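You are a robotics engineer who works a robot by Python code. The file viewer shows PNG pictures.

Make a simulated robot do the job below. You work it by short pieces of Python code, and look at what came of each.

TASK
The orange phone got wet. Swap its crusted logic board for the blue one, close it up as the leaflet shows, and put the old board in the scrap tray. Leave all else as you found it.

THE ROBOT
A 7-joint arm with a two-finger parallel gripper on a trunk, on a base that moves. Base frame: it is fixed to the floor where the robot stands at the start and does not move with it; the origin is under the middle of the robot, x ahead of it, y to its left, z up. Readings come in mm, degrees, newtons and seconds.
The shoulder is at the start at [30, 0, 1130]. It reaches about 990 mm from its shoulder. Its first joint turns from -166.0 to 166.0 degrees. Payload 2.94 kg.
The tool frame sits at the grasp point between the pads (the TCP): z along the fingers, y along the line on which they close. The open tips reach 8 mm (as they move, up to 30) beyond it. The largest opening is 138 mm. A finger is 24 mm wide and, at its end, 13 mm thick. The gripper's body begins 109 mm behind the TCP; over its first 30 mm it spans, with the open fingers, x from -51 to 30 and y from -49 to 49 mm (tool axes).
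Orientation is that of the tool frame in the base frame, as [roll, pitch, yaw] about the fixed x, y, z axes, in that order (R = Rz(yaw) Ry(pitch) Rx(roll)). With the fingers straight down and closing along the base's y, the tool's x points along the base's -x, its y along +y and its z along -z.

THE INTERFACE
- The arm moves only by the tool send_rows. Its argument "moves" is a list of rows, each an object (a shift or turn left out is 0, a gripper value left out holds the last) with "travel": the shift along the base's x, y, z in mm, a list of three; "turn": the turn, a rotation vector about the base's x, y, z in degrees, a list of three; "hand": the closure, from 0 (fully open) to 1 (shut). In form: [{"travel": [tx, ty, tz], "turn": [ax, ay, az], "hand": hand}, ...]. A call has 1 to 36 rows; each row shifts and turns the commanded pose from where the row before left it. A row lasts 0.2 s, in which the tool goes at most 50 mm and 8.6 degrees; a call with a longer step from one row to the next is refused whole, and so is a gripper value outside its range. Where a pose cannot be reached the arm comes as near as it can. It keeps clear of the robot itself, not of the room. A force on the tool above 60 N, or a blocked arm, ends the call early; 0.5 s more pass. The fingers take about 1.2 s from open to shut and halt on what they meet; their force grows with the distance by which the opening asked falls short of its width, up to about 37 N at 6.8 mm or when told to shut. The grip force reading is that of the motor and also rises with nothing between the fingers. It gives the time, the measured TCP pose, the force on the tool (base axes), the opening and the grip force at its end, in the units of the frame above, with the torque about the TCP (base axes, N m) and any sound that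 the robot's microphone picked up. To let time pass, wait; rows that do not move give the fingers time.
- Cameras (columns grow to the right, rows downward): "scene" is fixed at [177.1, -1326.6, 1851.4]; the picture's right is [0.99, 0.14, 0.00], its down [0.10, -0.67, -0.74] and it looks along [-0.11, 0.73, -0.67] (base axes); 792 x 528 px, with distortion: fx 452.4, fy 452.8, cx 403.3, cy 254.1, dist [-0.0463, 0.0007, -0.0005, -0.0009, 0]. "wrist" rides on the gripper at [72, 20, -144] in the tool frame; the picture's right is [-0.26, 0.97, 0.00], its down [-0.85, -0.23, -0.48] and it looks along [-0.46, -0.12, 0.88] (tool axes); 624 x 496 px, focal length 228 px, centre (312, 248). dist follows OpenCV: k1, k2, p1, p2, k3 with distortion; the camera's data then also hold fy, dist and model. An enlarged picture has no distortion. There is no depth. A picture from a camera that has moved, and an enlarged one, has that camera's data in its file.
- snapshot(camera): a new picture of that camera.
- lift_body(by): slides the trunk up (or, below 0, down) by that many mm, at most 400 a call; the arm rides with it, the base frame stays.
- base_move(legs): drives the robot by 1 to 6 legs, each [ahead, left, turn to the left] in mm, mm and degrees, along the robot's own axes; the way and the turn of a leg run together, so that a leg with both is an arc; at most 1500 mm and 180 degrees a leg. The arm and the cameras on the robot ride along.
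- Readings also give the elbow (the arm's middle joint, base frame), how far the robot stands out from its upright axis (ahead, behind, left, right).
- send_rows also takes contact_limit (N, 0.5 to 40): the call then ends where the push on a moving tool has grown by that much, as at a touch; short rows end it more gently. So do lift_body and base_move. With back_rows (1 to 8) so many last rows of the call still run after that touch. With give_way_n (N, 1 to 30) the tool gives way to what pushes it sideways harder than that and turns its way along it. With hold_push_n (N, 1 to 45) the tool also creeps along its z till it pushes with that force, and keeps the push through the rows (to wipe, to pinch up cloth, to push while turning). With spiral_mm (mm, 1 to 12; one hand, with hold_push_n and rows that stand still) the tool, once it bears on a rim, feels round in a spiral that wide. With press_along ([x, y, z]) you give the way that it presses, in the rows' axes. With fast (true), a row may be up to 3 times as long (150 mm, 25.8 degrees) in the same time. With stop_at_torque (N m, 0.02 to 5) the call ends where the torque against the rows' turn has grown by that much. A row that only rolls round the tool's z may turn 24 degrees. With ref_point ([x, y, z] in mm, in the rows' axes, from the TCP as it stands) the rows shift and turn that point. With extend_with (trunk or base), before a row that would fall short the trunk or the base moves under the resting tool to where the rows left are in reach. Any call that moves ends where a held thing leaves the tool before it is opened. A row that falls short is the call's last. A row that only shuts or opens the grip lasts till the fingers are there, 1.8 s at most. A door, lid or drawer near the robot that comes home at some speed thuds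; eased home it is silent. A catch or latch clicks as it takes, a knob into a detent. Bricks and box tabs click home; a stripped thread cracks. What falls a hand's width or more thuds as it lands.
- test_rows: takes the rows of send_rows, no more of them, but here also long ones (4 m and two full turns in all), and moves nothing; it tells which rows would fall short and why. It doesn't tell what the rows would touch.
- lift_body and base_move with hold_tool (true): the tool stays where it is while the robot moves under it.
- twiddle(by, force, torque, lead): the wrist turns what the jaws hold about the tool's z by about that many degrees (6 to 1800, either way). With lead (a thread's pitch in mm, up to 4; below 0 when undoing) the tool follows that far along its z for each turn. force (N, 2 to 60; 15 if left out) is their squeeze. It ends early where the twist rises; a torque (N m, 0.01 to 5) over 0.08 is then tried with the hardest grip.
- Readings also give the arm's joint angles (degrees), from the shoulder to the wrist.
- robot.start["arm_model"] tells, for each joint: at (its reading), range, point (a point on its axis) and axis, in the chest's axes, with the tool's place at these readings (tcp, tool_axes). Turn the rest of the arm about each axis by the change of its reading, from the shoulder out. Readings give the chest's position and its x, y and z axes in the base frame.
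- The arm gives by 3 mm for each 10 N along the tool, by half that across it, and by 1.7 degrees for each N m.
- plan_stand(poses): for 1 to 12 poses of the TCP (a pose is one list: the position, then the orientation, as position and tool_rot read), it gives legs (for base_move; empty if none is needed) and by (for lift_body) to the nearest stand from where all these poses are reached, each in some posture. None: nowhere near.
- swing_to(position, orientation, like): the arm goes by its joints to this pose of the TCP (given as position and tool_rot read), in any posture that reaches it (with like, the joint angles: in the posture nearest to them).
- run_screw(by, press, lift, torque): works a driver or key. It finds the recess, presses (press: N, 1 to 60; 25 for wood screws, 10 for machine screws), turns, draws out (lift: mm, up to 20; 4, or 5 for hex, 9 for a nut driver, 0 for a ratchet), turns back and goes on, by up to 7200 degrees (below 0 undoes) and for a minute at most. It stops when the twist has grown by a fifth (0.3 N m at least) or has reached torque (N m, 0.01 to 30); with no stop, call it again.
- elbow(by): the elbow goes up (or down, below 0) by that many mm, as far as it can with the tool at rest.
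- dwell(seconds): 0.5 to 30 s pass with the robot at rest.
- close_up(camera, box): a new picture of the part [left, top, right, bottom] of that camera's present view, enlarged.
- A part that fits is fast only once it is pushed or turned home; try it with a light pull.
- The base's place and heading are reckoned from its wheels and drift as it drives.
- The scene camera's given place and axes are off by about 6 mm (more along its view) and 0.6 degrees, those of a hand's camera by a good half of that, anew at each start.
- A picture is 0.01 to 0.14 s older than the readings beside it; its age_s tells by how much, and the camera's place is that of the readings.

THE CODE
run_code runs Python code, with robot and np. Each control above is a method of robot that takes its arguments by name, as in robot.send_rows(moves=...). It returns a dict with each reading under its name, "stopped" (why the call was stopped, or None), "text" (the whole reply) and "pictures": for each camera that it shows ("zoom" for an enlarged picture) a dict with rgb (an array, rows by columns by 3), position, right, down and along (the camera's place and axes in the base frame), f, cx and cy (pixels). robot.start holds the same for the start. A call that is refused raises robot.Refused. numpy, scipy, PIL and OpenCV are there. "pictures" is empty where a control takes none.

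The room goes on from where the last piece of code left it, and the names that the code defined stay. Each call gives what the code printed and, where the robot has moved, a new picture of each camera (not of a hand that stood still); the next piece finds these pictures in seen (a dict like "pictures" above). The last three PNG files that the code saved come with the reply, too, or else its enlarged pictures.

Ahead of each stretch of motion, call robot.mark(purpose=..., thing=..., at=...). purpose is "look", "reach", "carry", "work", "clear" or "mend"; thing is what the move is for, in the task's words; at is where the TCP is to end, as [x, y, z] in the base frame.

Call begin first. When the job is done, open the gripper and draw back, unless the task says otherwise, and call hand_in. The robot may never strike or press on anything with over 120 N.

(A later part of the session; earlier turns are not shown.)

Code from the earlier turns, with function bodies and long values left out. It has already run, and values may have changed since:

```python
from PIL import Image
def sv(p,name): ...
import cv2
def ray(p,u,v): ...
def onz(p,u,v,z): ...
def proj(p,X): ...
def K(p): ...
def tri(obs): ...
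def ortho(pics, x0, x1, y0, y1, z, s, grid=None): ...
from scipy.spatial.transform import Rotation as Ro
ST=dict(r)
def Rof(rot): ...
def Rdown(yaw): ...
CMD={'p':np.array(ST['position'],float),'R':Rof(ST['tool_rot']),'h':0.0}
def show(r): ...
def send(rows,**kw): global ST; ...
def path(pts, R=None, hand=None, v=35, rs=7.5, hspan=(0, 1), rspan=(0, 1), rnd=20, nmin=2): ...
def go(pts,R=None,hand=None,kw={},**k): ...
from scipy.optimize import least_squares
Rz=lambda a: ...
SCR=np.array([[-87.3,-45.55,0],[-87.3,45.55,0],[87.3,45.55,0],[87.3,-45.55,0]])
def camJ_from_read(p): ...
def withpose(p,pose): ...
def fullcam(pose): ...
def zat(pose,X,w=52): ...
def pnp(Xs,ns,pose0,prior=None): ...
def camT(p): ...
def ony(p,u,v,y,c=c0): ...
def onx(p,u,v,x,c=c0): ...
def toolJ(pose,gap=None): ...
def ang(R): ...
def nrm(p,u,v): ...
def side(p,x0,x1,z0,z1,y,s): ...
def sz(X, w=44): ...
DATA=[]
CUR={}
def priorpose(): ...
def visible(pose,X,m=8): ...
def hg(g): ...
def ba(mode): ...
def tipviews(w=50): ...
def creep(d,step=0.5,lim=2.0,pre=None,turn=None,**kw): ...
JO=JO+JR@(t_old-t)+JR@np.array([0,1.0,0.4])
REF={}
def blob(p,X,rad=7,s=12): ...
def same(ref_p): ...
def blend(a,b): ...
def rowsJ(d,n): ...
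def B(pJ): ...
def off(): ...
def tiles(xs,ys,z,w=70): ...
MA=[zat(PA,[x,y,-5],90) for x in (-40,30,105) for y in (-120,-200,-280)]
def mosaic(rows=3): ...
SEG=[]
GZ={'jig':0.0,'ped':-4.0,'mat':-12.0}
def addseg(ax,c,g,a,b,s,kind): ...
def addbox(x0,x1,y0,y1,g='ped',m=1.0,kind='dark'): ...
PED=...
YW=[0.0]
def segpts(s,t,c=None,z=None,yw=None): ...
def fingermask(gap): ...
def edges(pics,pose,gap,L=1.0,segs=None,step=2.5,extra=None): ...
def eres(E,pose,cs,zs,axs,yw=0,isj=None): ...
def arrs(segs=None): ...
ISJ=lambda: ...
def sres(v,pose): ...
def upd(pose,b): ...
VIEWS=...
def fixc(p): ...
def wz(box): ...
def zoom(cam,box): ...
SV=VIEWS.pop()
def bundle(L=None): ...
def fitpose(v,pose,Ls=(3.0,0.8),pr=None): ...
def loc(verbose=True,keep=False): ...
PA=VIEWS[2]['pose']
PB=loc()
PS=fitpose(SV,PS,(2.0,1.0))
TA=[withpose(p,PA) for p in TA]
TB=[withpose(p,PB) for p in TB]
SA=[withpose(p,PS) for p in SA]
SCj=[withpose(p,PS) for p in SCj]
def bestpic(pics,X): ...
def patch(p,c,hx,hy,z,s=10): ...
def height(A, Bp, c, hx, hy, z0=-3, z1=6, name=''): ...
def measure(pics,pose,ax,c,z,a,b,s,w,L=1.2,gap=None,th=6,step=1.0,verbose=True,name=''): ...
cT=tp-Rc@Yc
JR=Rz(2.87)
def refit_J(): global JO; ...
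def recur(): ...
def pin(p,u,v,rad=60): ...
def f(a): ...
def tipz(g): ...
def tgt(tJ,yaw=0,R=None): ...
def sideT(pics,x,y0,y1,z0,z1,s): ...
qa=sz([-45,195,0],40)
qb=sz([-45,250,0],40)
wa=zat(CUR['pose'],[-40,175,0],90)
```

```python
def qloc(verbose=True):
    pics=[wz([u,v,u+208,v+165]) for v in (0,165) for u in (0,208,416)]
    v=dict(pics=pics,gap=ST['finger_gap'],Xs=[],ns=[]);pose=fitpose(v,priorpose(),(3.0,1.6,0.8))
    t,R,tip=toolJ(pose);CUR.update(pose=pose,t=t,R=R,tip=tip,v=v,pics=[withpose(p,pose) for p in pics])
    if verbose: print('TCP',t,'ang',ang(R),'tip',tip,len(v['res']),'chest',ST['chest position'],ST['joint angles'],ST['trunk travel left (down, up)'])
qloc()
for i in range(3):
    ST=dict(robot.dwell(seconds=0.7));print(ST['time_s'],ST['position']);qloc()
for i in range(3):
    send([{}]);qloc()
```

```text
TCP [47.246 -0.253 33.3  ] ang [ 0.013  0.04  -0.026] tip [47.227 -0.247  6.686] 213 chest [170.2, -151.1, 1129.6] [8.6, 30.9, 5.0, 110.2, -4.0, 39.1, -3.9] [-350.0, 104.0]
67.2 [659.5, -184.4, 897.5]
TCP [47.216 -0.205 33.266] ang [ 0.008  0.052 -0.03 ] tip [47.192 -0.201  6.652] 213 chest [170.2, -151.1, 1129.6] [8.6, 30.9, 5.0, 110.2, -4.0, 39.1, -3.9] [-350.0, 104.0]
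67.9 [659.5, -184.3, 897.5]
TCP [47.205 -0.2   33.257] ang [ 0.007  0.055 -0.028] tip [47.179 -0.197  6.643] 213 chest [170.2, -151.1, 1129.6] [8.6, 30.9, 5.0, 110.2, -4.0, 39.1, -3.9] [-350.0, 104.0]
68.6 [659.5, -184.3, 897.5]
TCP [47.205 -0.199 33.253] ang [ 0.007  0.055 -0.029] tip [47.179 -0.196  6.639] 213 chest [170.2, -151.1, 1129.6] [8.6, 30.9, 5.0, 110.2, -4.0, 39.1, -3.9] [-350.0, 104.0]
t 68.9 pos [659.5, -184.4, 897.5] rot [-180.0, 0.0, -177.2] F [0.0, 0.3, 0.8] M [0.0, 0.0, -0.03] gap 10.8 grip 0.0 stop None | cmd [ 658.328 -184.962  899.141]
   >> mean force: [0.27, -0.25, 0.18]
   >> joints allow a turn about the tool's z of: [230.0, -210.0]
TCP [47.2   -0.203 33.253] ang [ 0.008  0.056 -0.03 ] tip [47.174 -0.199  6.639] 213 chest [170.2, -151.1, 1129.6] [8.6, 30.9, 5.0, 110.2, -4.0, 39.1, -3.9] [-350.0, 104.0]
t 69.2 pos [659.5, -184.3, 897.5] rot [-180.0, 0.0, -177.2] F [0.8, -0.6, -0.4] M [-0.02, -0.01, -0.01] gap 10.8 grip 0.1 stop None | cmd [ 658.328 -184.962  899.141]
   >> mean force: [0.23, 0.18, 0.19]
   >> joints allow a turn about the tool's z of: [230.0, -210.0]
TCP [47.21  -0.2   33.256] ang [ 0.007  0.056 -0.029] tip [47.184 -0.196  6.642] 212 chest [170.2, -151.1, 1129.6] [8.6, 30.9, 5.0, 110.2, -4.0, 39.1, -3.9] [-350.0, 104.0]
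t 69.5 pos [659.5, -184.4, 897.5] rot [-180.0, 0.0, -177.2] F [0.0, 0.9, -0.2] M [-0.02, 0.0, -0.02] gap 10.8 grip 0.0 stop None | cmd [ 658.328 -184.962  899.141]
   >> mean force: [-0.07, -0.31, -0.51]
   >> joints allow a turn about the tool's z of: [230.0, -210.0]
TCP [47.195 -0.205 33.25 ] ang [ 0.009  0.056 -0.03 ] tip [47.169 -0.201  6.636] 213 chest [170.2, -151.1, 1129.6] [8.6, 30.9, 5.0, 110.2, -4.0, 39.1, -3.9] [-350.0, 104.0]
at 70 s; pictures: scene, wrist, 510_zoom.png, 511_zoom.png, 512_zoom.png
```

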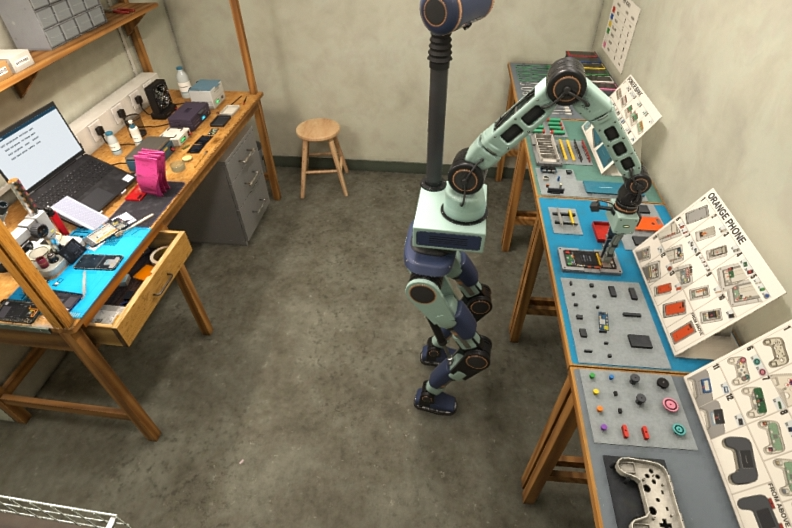

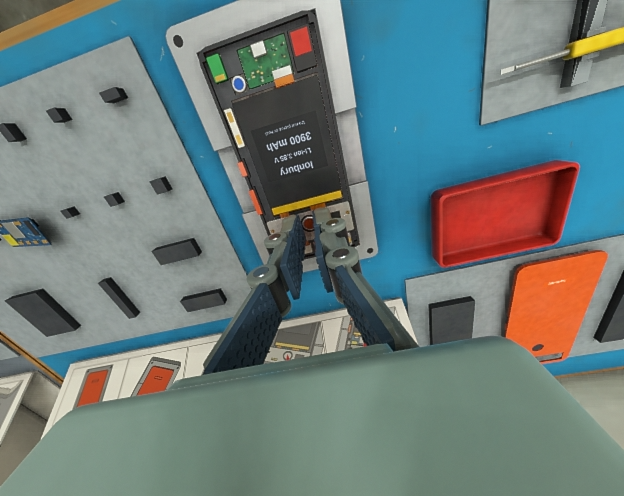

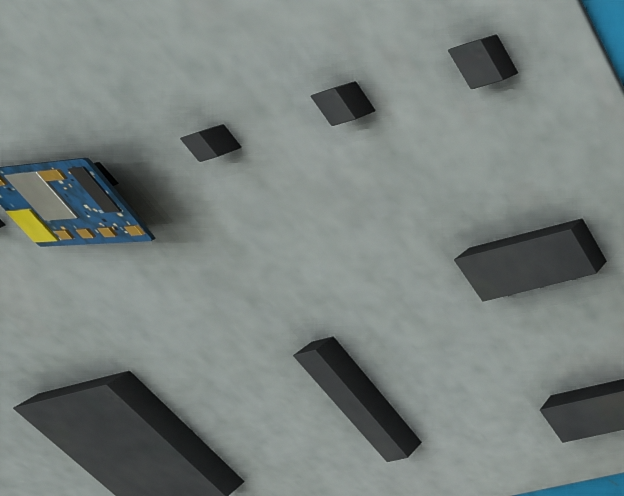

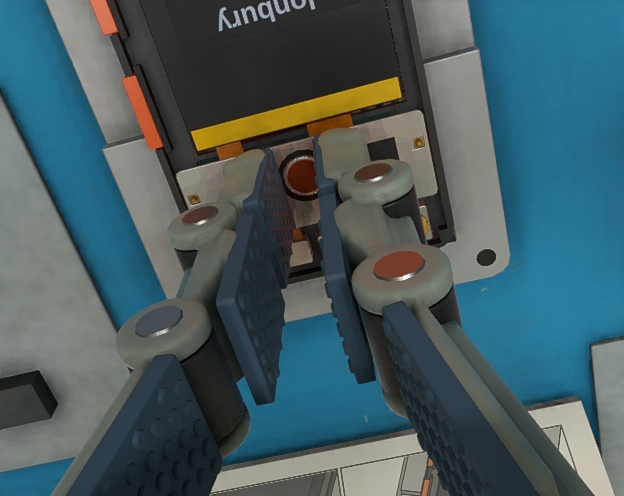

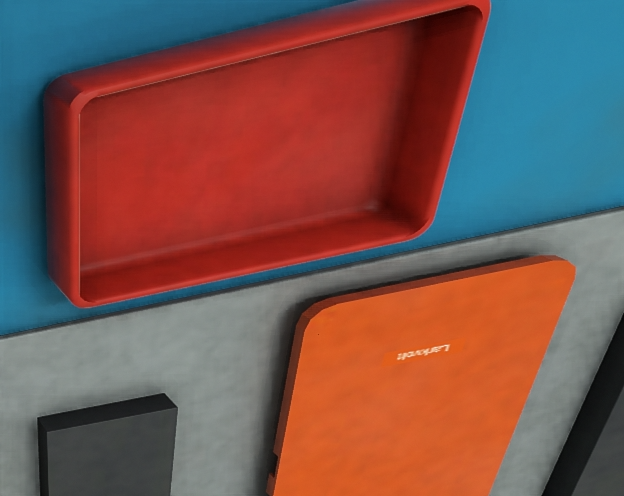

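```python
robot.mark(purpose='reach',thing='fingerprint sensor',at=(CMD['p']+[0,0,-3.4]).tolist())
r=send([{'hand':hg(14.6)}]+rowsJ([-0.4,0.55,-3.45],9)+[{},{},{}]);qloc()
r=send([{'hand':hg(10.35)},{},{},{}]);qloc()
Image.fromarray(ortho([zat(CUR['pose'],[45,0,4],60)],30,65,-22,22,3,24,5)).save('c.png')
```

```text
t 72.3 pos [659.9, -183.4, 895.6] rot [-180.0, 0.0, -177.2] F [0.0, -0.9, 3.0] M [-0.05, -0.02, 0.0] gap 14.8 grip 0.1 stop None | cmd [ 657.901 -184.433  895.691]
   >> mean force: [-0.11, -0.67, 2.41]
   >> joints allow a turn about the tool's z of: [230.0, -210.0]
TCP [47.665  1.158 30.037] ang [-0.04   0.032 -0.037] tip [47.65   1.139  2.968] 199 chest [170.1, -151.1, 1129.6] [8.3, 31.3, 4.9, 110.2, -4.1, 38.7, -3.6] [-350.0, 104.0]
t 74.2 pos [658.8, -184.9, 897.5] rot [179.9, -0.3, -177.2] F [0.4, -1.9, 4.4] M [-0.06, -0.02, -0.02] gap 9.5 grip 0.1 stop None | cmd [ 657.901 -184.433  895.691]
   >> mean force: [-0.05, -0.64, 4.5]
   >> joints allow a turn about the tool's z of: [230.0, -210.0]
TCP [47.914  0.077 30.608] ang [-0.032  0.349 -0.038] tip [47.753  0.062  4.157] 206 chest [170.1, -151.3, 1129.6] [8.4, 31.4, 4.9, 109.8, -4.1, 39.3, -3.7] [-350.0, 104.0]
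at 74 s; pictures: scene, wrist, c.png
```

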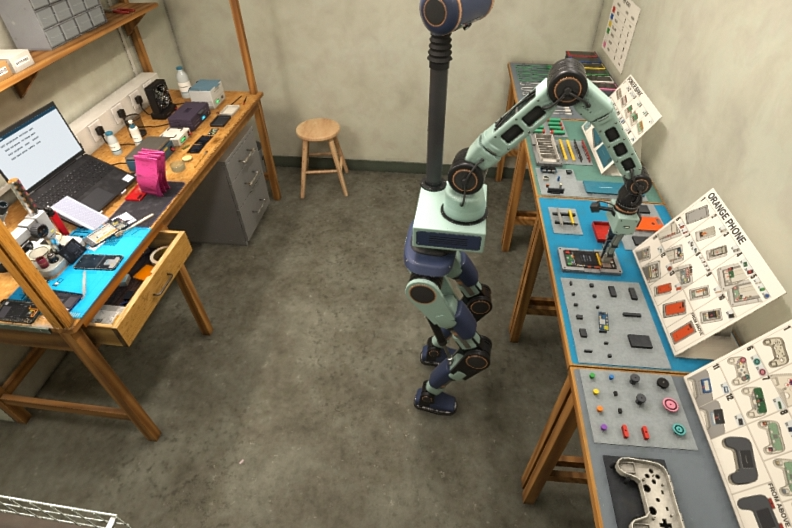

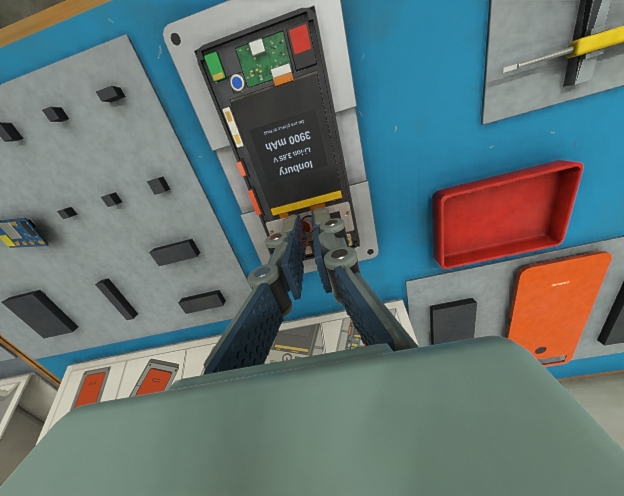

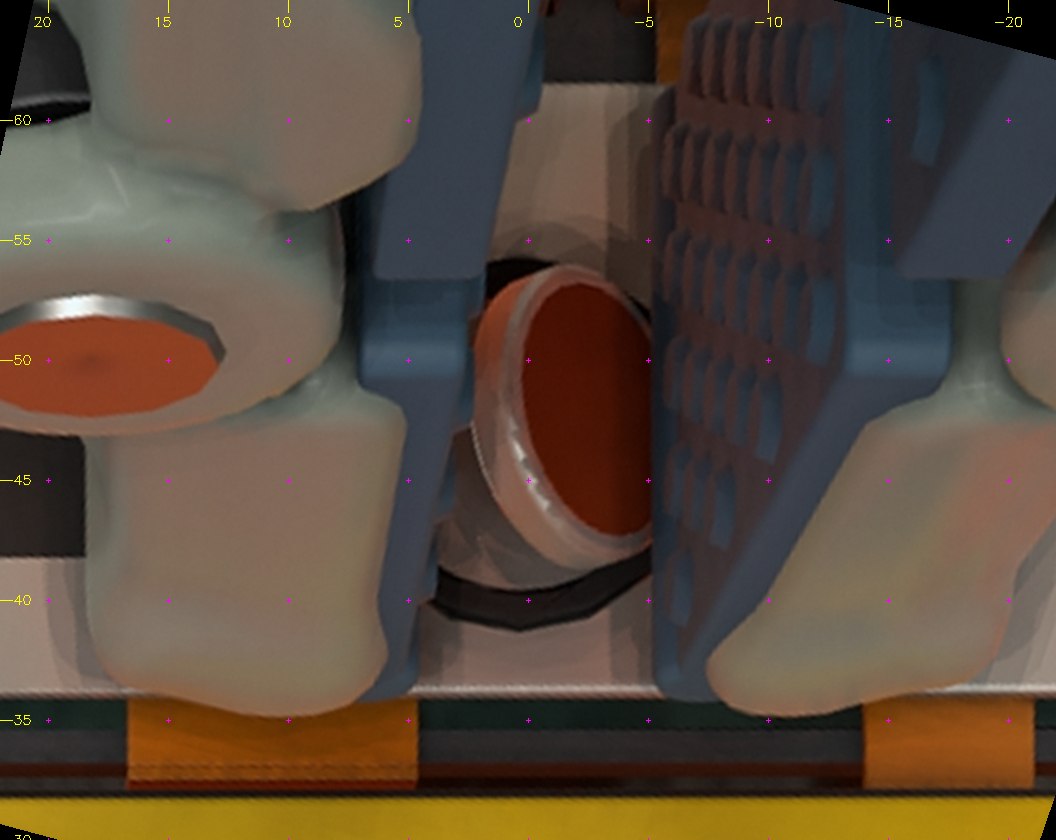

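```python
robot.mark(purpose='mend',thing='fingerprint sensor',at=(CMD['p']+[0,0,4]).tolist())
r=send(rowsJ([0,0,2.0],5)+[{},{}]);qloc()
Image.fromarray(ortho([zat(CUR['pose'],[45,0,4],60)],30,65,-22,22,3,24,5)).save('c.png')
```

```text
t 75.8 pos [658.3, -183.9, 896.8] rot [179.8, -0.4, -177.0] F [0.0, 0.0, -0.1] M [-0.04, -0.01, 0.01] gap 9.2 grip 0.0 stop None | cmd [ 657.901 -184.433  897.691]
   >> mean force: [-0.01, 0.19, 0.48]
   >> joints allow a turn about the tool's z of: [230.0, -210.0]
TCP [46.821  1.021 31.26 ] ang [ 0.07   0.407 -0.017] tip [46.633  1.053  4.848] 205 chest [170.2, -151.1, 1129.6] [8.5, 31.2, 5.0, 110.0, -4.0, 39.3, -3.8] [-350.0, 104.0]
at 76 s; pictures: scene, wrist, c.png
```

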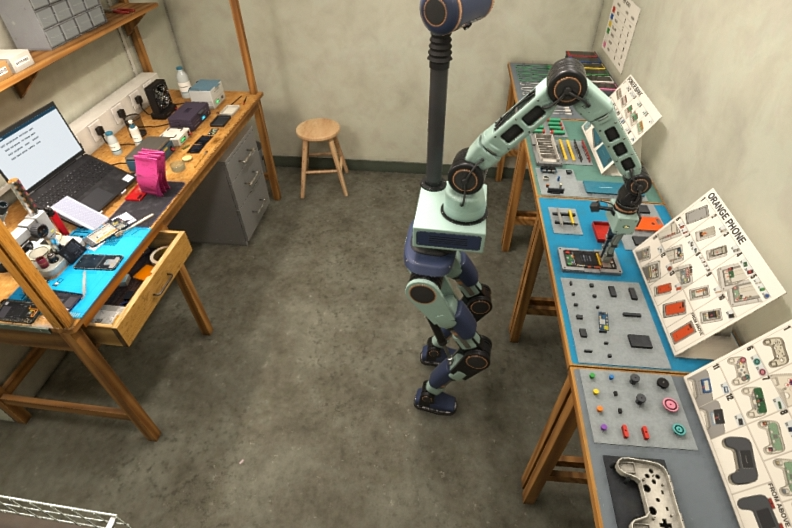

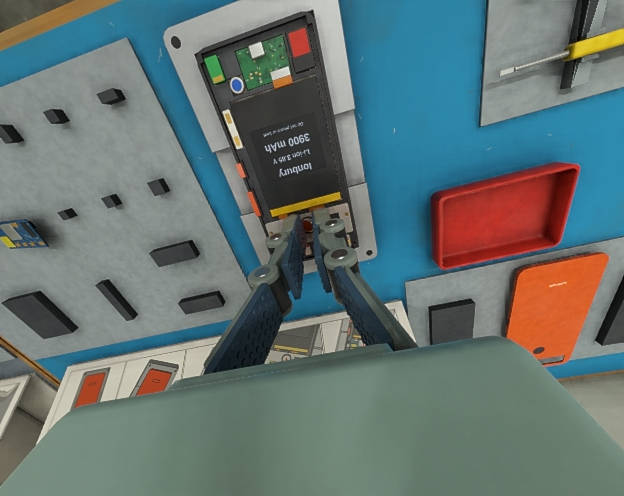

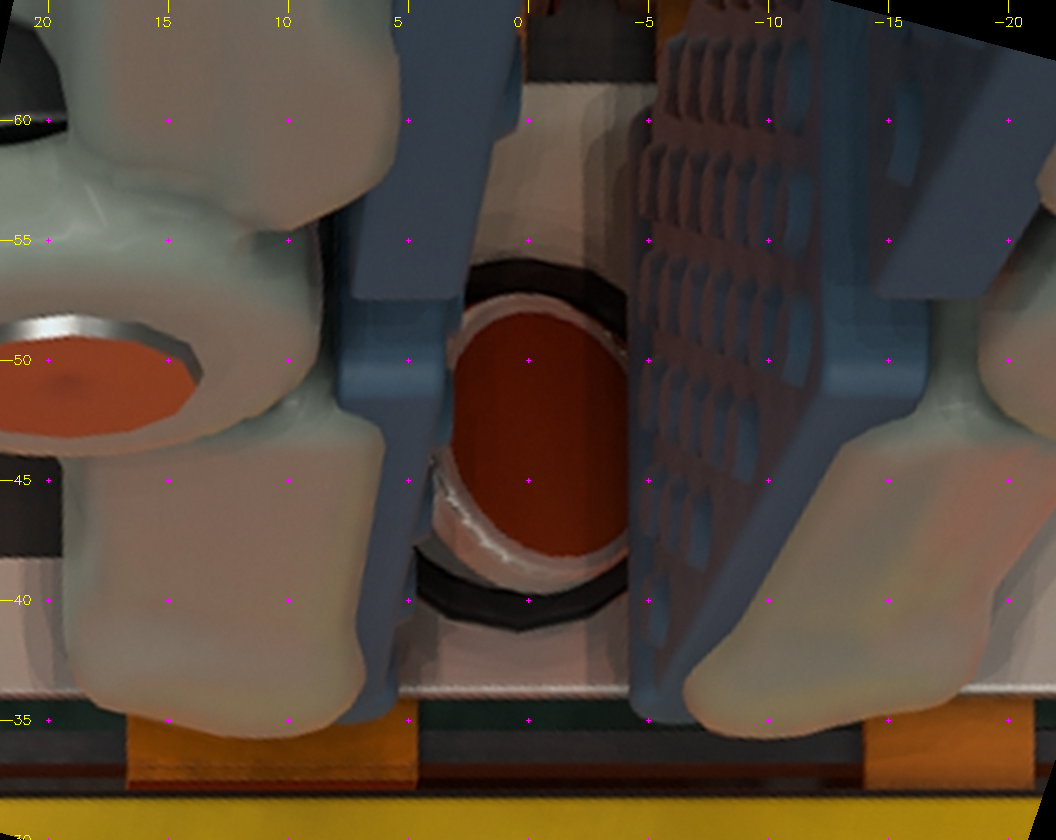

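```python
r=send([{'hand':hg(13)},{'hand':hg(22)},{'travel':[0,0,4]},{'travel':[0,0,8]}]);qloc()
Image.fromarray(ortho([zat(CUR['pose'],[45,0,4],60)],30,65,-22,22,3,24,5)).save('c.png')
# new board, straightened on its own plane
def planeimg(p,o,ex,ey,hx,hy,s):
    X,Y=np.meshgrid(np.arange(hx,-hx,-1/s),np.arange(hy,-hy,-1/s),indexing='ij');P=o+X[...,None]*ex+Y[...,None]*ey
    uv=proj(p,P).astype(np.float32);im=cv2.remap(p['rgb'],uv[...,0],uv[...,1],cv2.INTER_CUBIC)
    for x in range(-int(hx//5)*5,int(hx),5):
        v=int((hx-x)*s);cv2.putText(im,str(x),(0,v+4),0,0.4,(255,255,0),1)
        for y in range(-int(hy//5)*5,int(hy),5): cv2.drawMarker(im,(int((hy-y)*s),v),(255,0,255),cv2.MARKER_CROSS,5,1)
    for y in range(-int(hy//5)*5,int(hy),5): cv2.putText(im,str(y),(int((hy-y)*s)-8,12),0,0.4,(255,255,0),1)
    return im
NBs=sz([-9,-253,-4],30);NBw=zat(CUR['pose'],[-9,-253,-4],60)
Image.fromarray(np.hstack([NBs['rgb'][:496],NBw['rgb']])).save('a.png')
```

```text
t 77.4 pos [658.3, -184.6, 909.0] rot [179.9, -0.2, -177.1] F [-0.4, -1.1, -0.7] M [0.03, -0.01, -0.04] gap 22.5 grip 0.2 stop None | cmd [ 657.901 -184.433  909.691]
   >> joints allow a turn about the tool's z of: [230.0, -210.0]
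TCP [47.217  1.076 43.438] ang [ 0.055  0.353 -0.005] tip [47.046  1.103 15.679] 240 chest [170.1, -151.1, 1129.6] [8.6, 29.9, 5.1, 109.7, -3.8, 40.9, -3.9] [-350.0, 104.0]
at 77 s; pictures: scene, wrist, c.png, a.png
```

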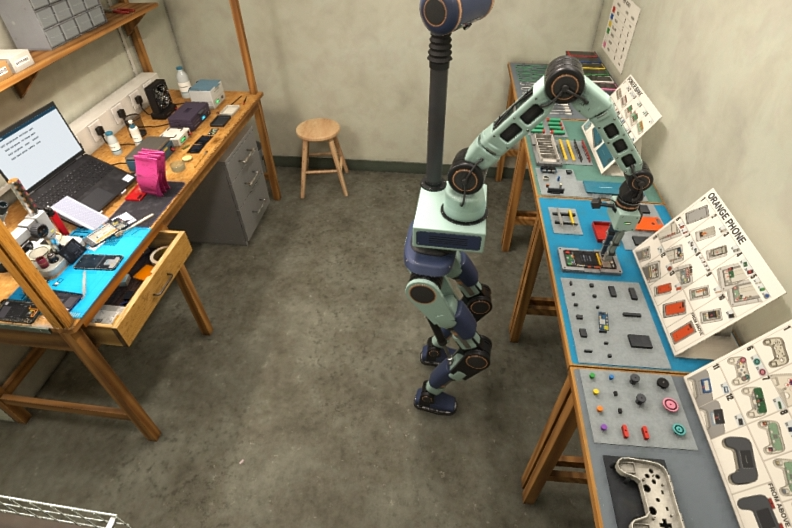

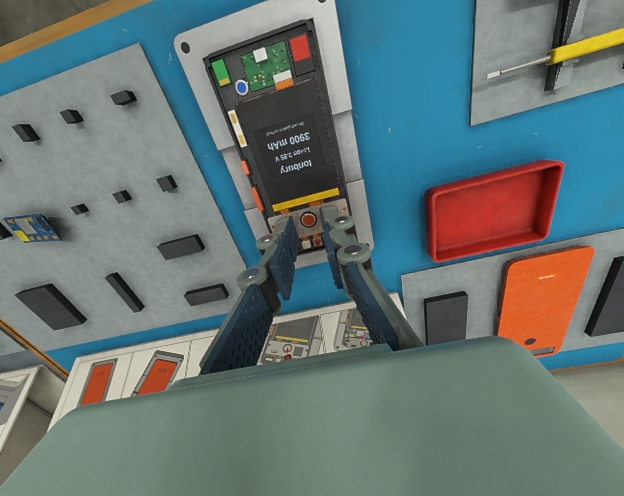

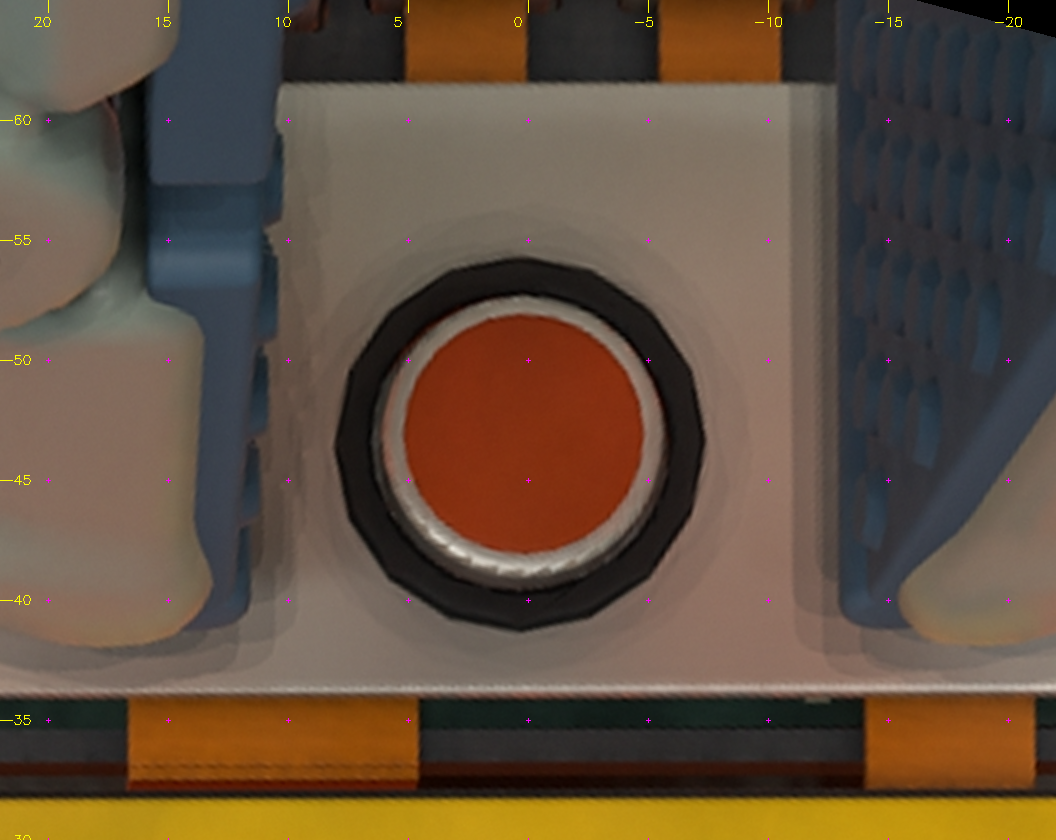

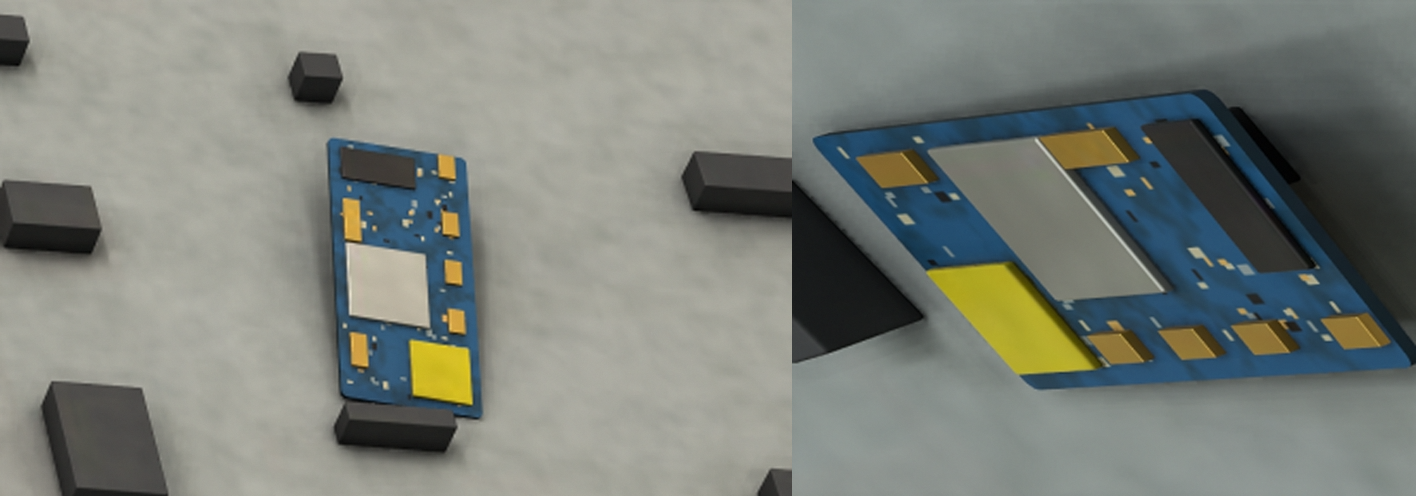

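```python
cs_=[((327,138),(413,89)),((467,158),(618,365)),((483,419),(241,391)),((341,399),(18,136))]
Pc=[tri([(NBs,*a),(NBw,*b)]) for a,b in cs_]
for x in Pc: print(x)
Pc=np.array([x[0] for x in Pc]);o=Pc.mean(0);ey=(Pc[0]+Pc[1]-Pc[2]-Pc[3]);ey/=np.linalg.norm(ey);ex=Pc[1]+Pc[2]-Pc[0]-Pc[3];ex-=ey*(ex@ey);ex/=np.linalg.norm(ex);ez=np.cross(ex,ey)
print(o,ex,ey,ez)
NB=dict(o=o,ex=ex,ey=ey,ez=ez)
Image.fromarray(np.vstack([planeimg(p,o,ex,ey,16,33,18) for p in (NBs,NBw)])).save('a.png')
```

```text
(array([ -18.997, -224.377,    2.088]), array([0.129, 0.129]))
(array([   7.206, -227.139,    2.277]), array([0.286, 0.286]))
(array([   1.852, -282.187,  -11.185]), array([0.054, 0.054]))
(array([ -24.545, -280.06 ,  -11.029]), array([0.125, 0.125]))
[  -8.621 -253.441   -4.462] [ 0.995 -0.098 -0.001] [0.095 0.968 0.232] [-0.022 -0.231  0.973]
at 77 s; pictures: a.png
```

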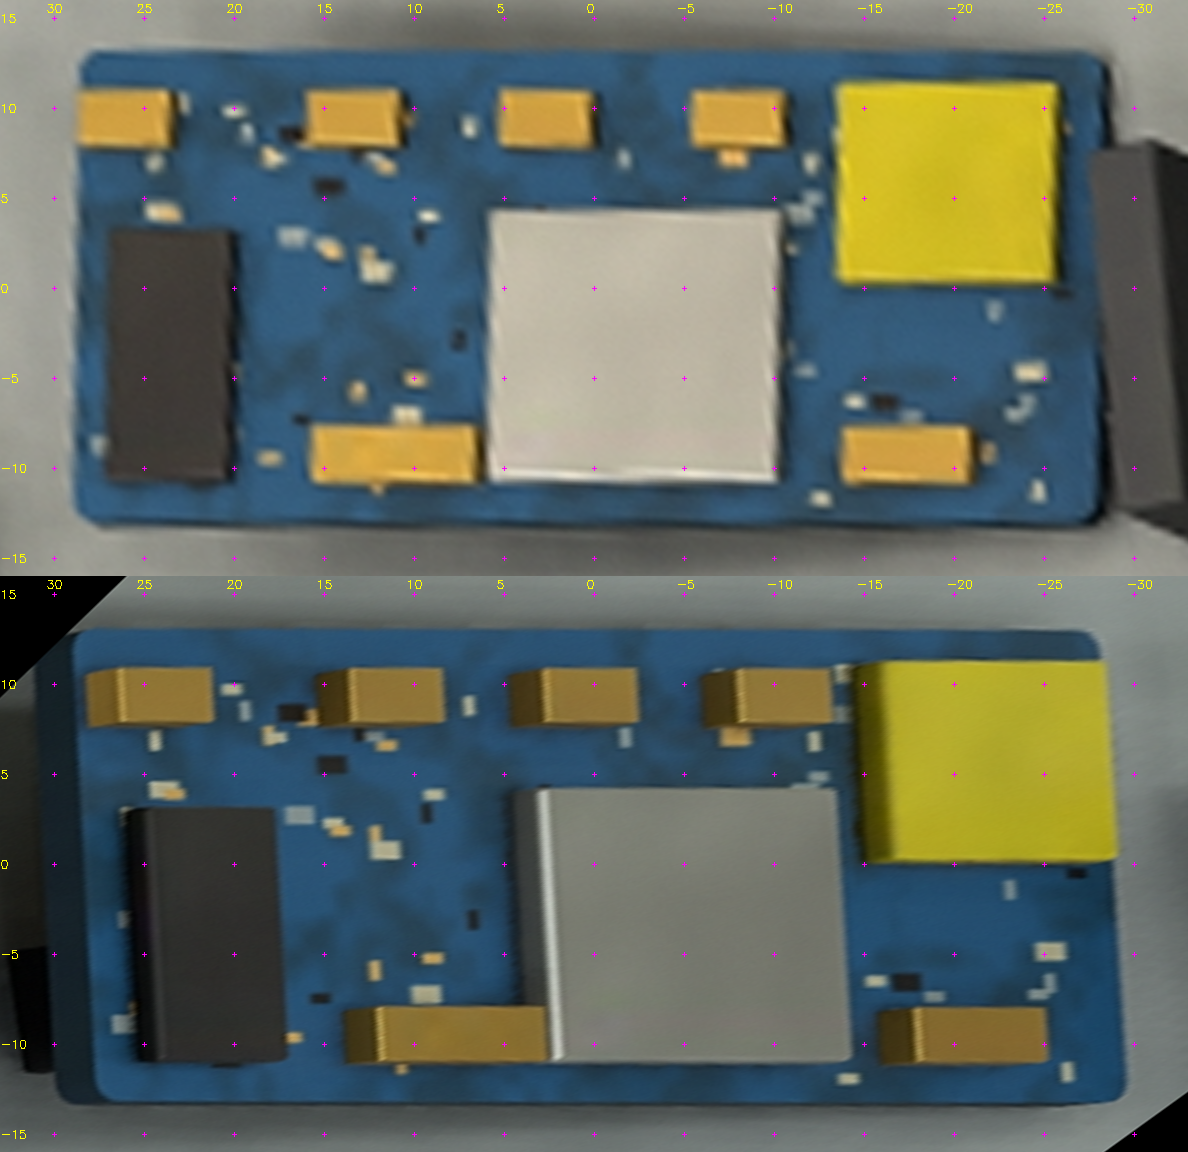

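```python
def fitpose(v,pose,Ls=(3.0,0.8),pr=None):
    cs,zz,axs=arrs();isj=ISJ();w=np.array([1.0 if s.get('n',0)>=2 else 0.08 for s in SEG])
    for L in Ls:
        E=edges(v['pics'],pose,v['gap'],L);v['E']=E
        for sc in ((1.0,0.25,0.06) if L>1.5 else (0.06,)):
            def f(b):
                ps=upd(pose,b);r=eres(E,ps,cs,zz,axs,YW[0]+1e-12,isj) if len(E) else np.zeros(0)
                pe=b*0.003 if pr is None else np.r_[(toolJ(ps)[0]-toolJ(pr)[0])*0.03,Ro.from_matrix(ps[1]@pr[1].T).as_rotvec(degrees=True)*0.25]
                return np.r_[np.sign(r)*sc*np.sqrt(np.log1p((r/sc)**2))*w[E[:,0].astype(int)],sres(v,ps)*.5,pe]
            o=least_squares(f,np.zeros(6));pose=upd(pose,o.x)
    v['pose']=pose;v['res']=eres(E,pose,cs,zz,axs,YW[0]+1e-12,isj) if len(E) else np.ones(1)
    return pose
def loc(verbose=True,keep=False,fine=True):
    pr=priorpose()
    pics=mosaic() if fine else [wz([u,v,u+208,v+165]) for v in (0,165) for u in (0,208,416)]
    v=dict(pics=pics,gap=ST['finger_gap'],Xs=[],ns=[])
    pose=fitpose(v,pr,(3.0,1.6),pr)
    for X in SCR:
        if visible(pose,X,5):
            c=[p for p in pics if np.all(np.abs(proj(withpose(p,pose),X)-[312,248])<[290,226])]
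            o=blob(withpose(c[0],pose),X,5) if c else None
            if o: v['Xs'].append(X);v['ns'].append(o[0])
    pose=fitpose(v,pose,(0.8,),pr)
    t,R,tip=toolJ(pose);t0,R0,_=toolJ(pr)
    CUR.update(pose=pose,t=t,R=R,tip=tip,v=v,pics=[withpose(p,pose) for p in pics])
    DATA.append(dict(pos=ST['position'],rot=ST['tool_rot'],cmd=CMD['p'].copy(),cR=CMD['R'].copy(),pose=pose,q=ST['joint angles']))
    if keep: VIEWS.append(v)
    dR=lambda A:Ro.from_matrix(A@R.T).as_rotvec(degrees=True)
    if verbose: print('edges',len(v['res']),'med %.3f inl %.2f'%(np.median(np.abs(v['res'])),(np.abs(v['res'])<.15).mean()),'scr',len(v['Xs']),'TCP',t,'ang',ang(R),'tip',tip,'| read-vis',t0-t,dR(R0),'cmd-vis',JR.T@(CMD['p']-JO)-t,dR(JR.T@CMD['R']))
    return pose
def qloc(): return loc(fine=False)
OFFANG=np.array([0.05,0.05,-0.17])
p_,R_=tgt([-20.2,218,14+tipz(20)],90)
robot.mark(purpose='reach',thing='flat driver',at=p_.tolist())
mid=(CMD['p']+p_)/2+[0,0,18]
r=go([mid,p_],R_,v=40,rs=8.4,rnd=100)
loc()
Image.fromarray(ortho(CUR['pics'],-90,20,130,300,0,7,10)).save('a.png')
```

```text
t 81.3 pos [581.4, 30.1, 907.7] rot [179.9, 0.0, -87.3] F [-0.5, -0.1, -0.8] M [-0.02, -0.01, 0.0] gap 22.5 grip 0.0 stop None | cmd [579.707  28.843 907.815]
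   >> joints allow a turn about the tool's z of: [290.0, -160.0]
edges 12 med 0.017 inl 1.00 scr 0 TCP [-20.745 219.043  41.363] ang [ 0.076  0.105 89.903] tip [-20.801 219.034  13.604] | read-vis [ 0.977 -0.     0.252] [ 0.019 -0.015 -0.073] cmd-vis [-0.777 -1.171  0.368] [ 0.069 -0.065 -0.073]
at 81 s; pictures: scene, wrist, a.png
```

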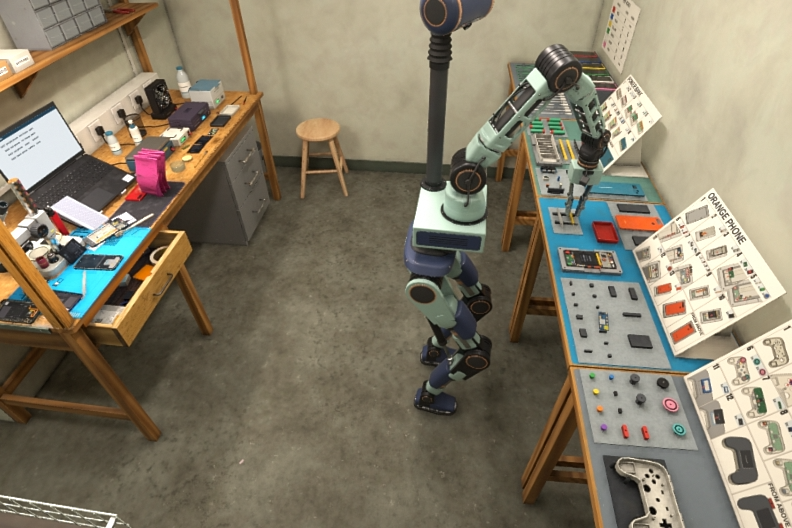

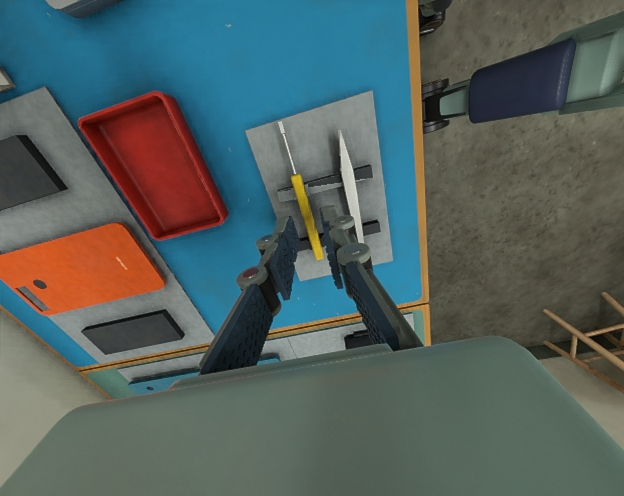

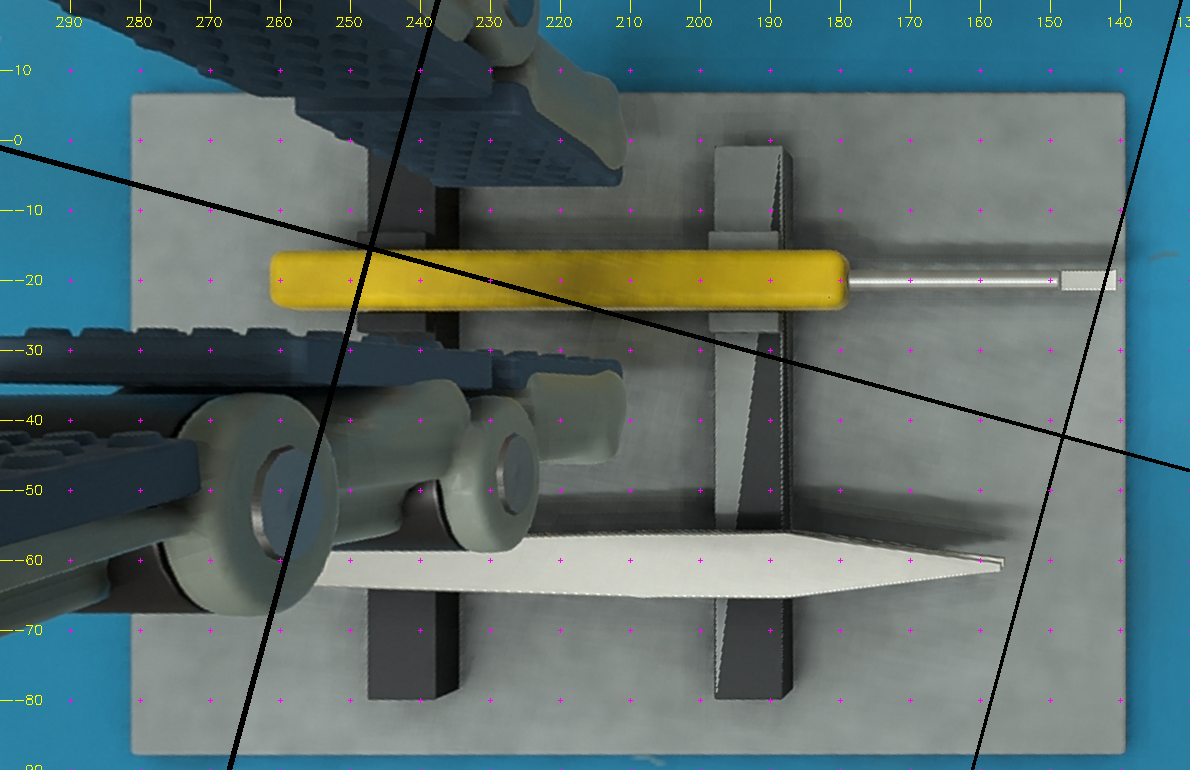

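```python
k_=1/1.0152
SCR=SCR*k_
for s in SEG:
    for key in ('c','c0','a','b'): s[key]*=k_
for g in GZ: GZ[g]*=k_
sp=lambda ps:(ps[0]*k_,ps[1])
for v in VIEWS+[SV]: v['pose']=sp(v['pose']);v['Xs']=[np.array(X)*k_ for X in v['Xs']]
for d in DATA: d['pose']=sp(d['pose'])
PS=sp(PS);PA=sp(PA);PB=sp(PB);P1=VIEWS[0]['pose']
TA=[withpose(p,PA) for p in TA];TB=[withpose(p,PB) for p in TB];SA=[withpose(p,PS) for p in SA];SCj=[withpose(p,PS) for p in SCj];MA=[withpose(p,PA) for p in MA]
PED={a:tuple(np.array(b)*k_) for a,b in PED.items()}
NB['o']=NB['o']*k_
cT=np.array([0,0,27.47])-(np.array([0,0,27.47])-cT)*k_;print(cT)
rp=REF['cover'];rp['pose']=sp(rp['pose']);rp['pics']=[withpose(p,rp['pose']) for p in rp['pics']];rp['t'],rp['R'],_=toolJ(rp['pose'])
good=[d for d in DATA if np.abs(toolJ(d['pose'])[0][:2]).max()<120]
d=np.array([np.array(x['pos'])-JR@toolJ(x['pose'])[0] for x in good]);JO=d.mean(0);print(JO,d.std(0))
print('v1',np.array([595.1,-71,1051.1])-B(toolJ(P1,137.8)[0]))
DATA.pop()
# tool rack landmarks
addseg(0,139.3,'mat',-88,6,-1,'light');addseg(0,286,'mat',-88,6,1,'light');addseg(1,-89.3,'mat',143,280,-1,'light')
loc()
Image.fromarray(np.vstack([ortho(CUR['pics'],-70,15,125,290,0,7,10),ortho([withpose(qa,PS),withpose(qb,PS)],-70,15,125,290,0,7,10)])).save('a.png')
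sv(zat(CUR['pose'],[-20,146,0],30),'b.png')
```

```text
[  68.456   21.033 -144.775]
[ 611.87  -187.679  866.04 ] [0.54  0.551 0.637]
v1 [ 1.056  0.599 -0.042]
edges 93 med 0.013 inl 0.77 scr 0 TCP [-20.435 219.109  41.065] ang [ 0.007  0.095 89.861] tip [-20.466 219.082  13.306] | read-vis [ 0.907 -0.078  0.595] [ 0.057  0.035 -0.031] cmd-vis [-0.847 -1.249  0.71 ] [ 0.106 -0.015 -0.031]
at 81 s; pictures: a.png, b.png
```

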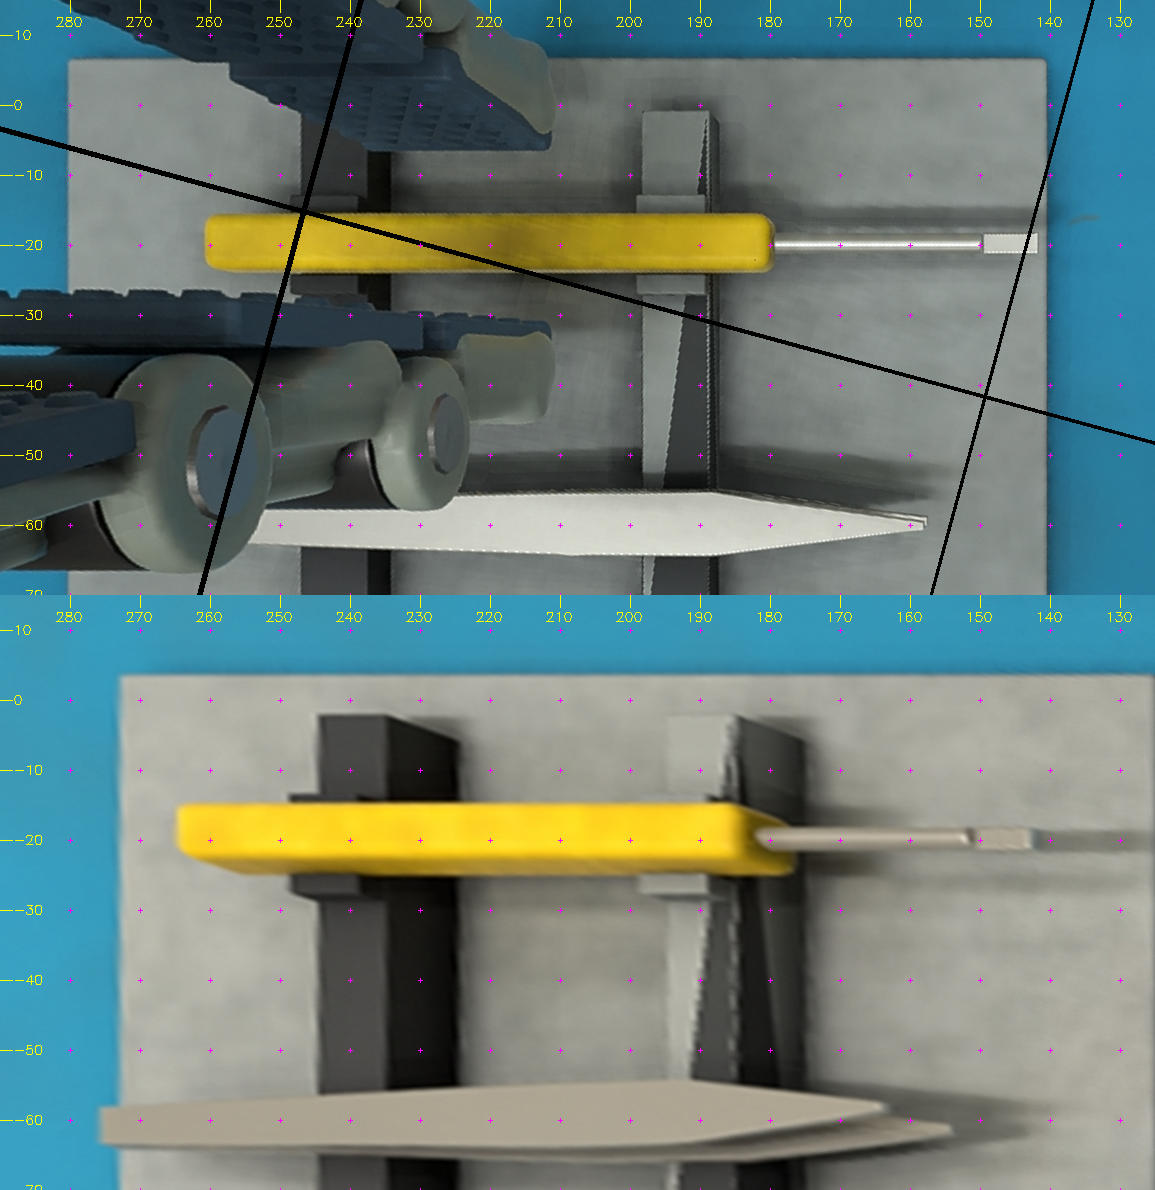

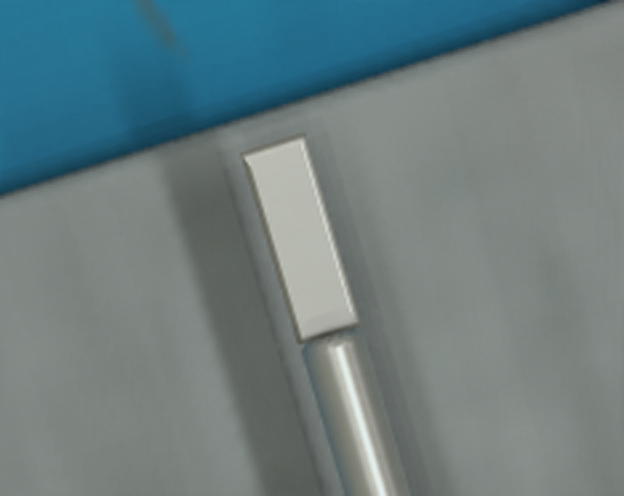

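```python
p_,R_=tgt([-19.65,218,-3.4+tipz(8.2)],90)
robot.mark(purpose='reach',thing='flat driver',at=p_.tolist())
r=send(path([p_],R_,hand=hg(17),v=10)+[{'hand':1.0},{},{}])
loc()
Image.fromarray(ortho(CUR['pics'],-45,5,125,270,0,8,10)).save('a.png')
sv(sz([-20,200,0],40),'b.png')
```

```text
t 83.0 pos [581.8, 28.2, 889.0] rot [179.9, -0.1, -87.3] F [-0.4, 0.3, -0.1] M [0.0, -0.03, 0.01] gap 7.9 grip 37.0 stop None | cmd [580.546  27.774 889.632]
   >> mean force: [0.01, 0.01, 0.11]
   >> joints allow a turn about the tool's z of: [290.0, -160.0]
edges 81 med 0.020 inl 0.74 scr 0 TCP [-19.469 216.872  22.158] ang [ 0.044  0.165 89.871] tip [-19.53  216.837  -4.083] | read-vis [0.246 0.241 0.802] [-0.023 -0.033 -0.041] cmd-vis [-1.028 -0.121  1.434] [ 0.127 -0.084 -0.041]
at 83 s; pictures: scene, wrist, a.png, b.png
```

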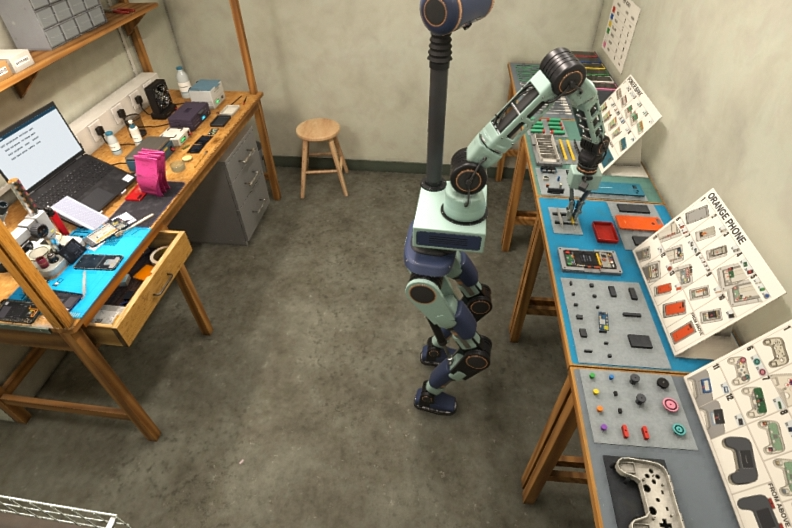

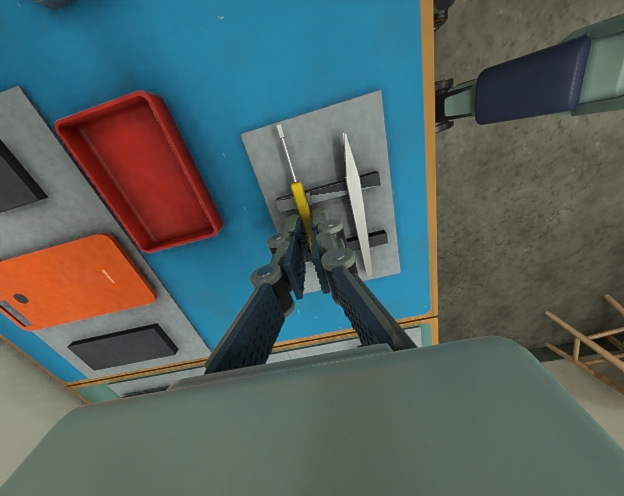

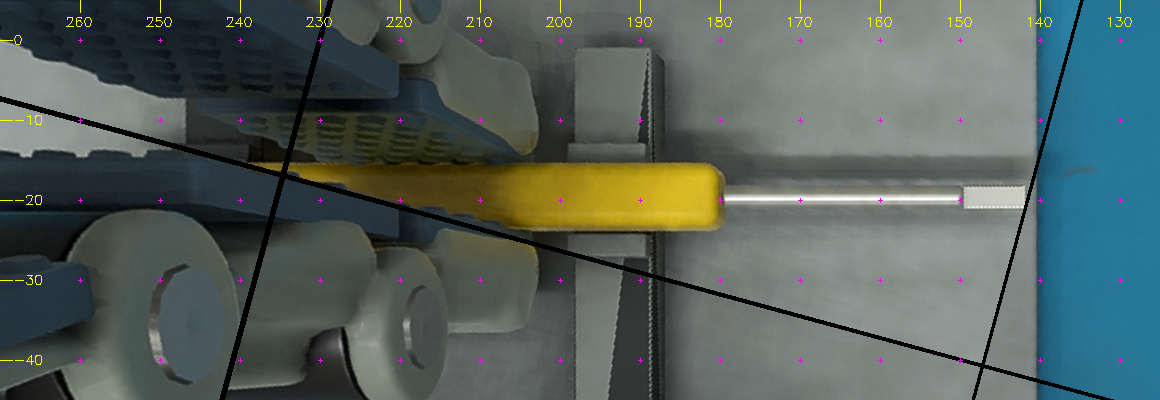

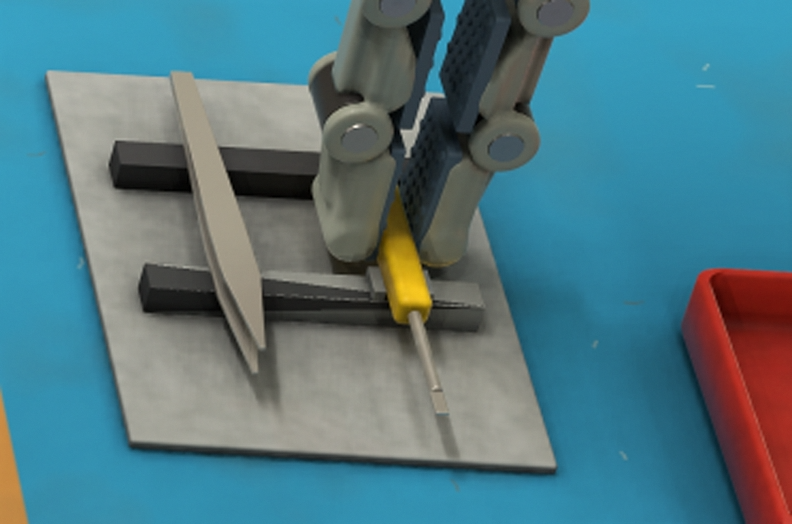

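```python
REF['driver']=dict(t=CUR['t'].copy(),R=CUR['R'].copy(),cmd=CMD['p'].copy(),cR=CMD['R'].copy(),pos=ST['position'])
BL=CUR['R'].T@(np.array([-19.6,141.9,0.0])-CUR['t']);print(BL)
REF['driver']['pic']=zat(CUR['pose'],[-19.6,150,0],50);REF['driver']['BL']=BL.copy()
Ry=lambda a: Ro.from_euler('y',a,degrees=True).as_matrix()
def Rdrv(pitch,yaw=180): return Rdown(yaw)@Ry(-pitch)
print(Rdrv(35))
def blade(): return CUR['t']+CUR['R']@BL
def tgtb(X,R): return tgt(np.array(X,float)-R@BL,R=R)
p_,R_=tgtb([31,-11.8,9],Rdrv(35))
robot.mark(purpose='carry',thing='flat driver, to lever up the shield plate',at=p_.tolist())
rows=path([CMD['p']+[0,0,45],p_+[0,40,22],p_],R_,v=30,rs=8.4,rspan=(0.17,0.95),rnd=40)
print(len(rows),robot.test_rows(moves=rows)['text'])
```

```text
[74.943 -0.09  22.259]
[[ 0.819 -0.    -0.574]
 [-0.    -1.     0.   ]
 [-0.574  0.    -0.819]]
22 every row is in reach
at 83 s; pictures: scene, wrist, 592_zoom.png
```

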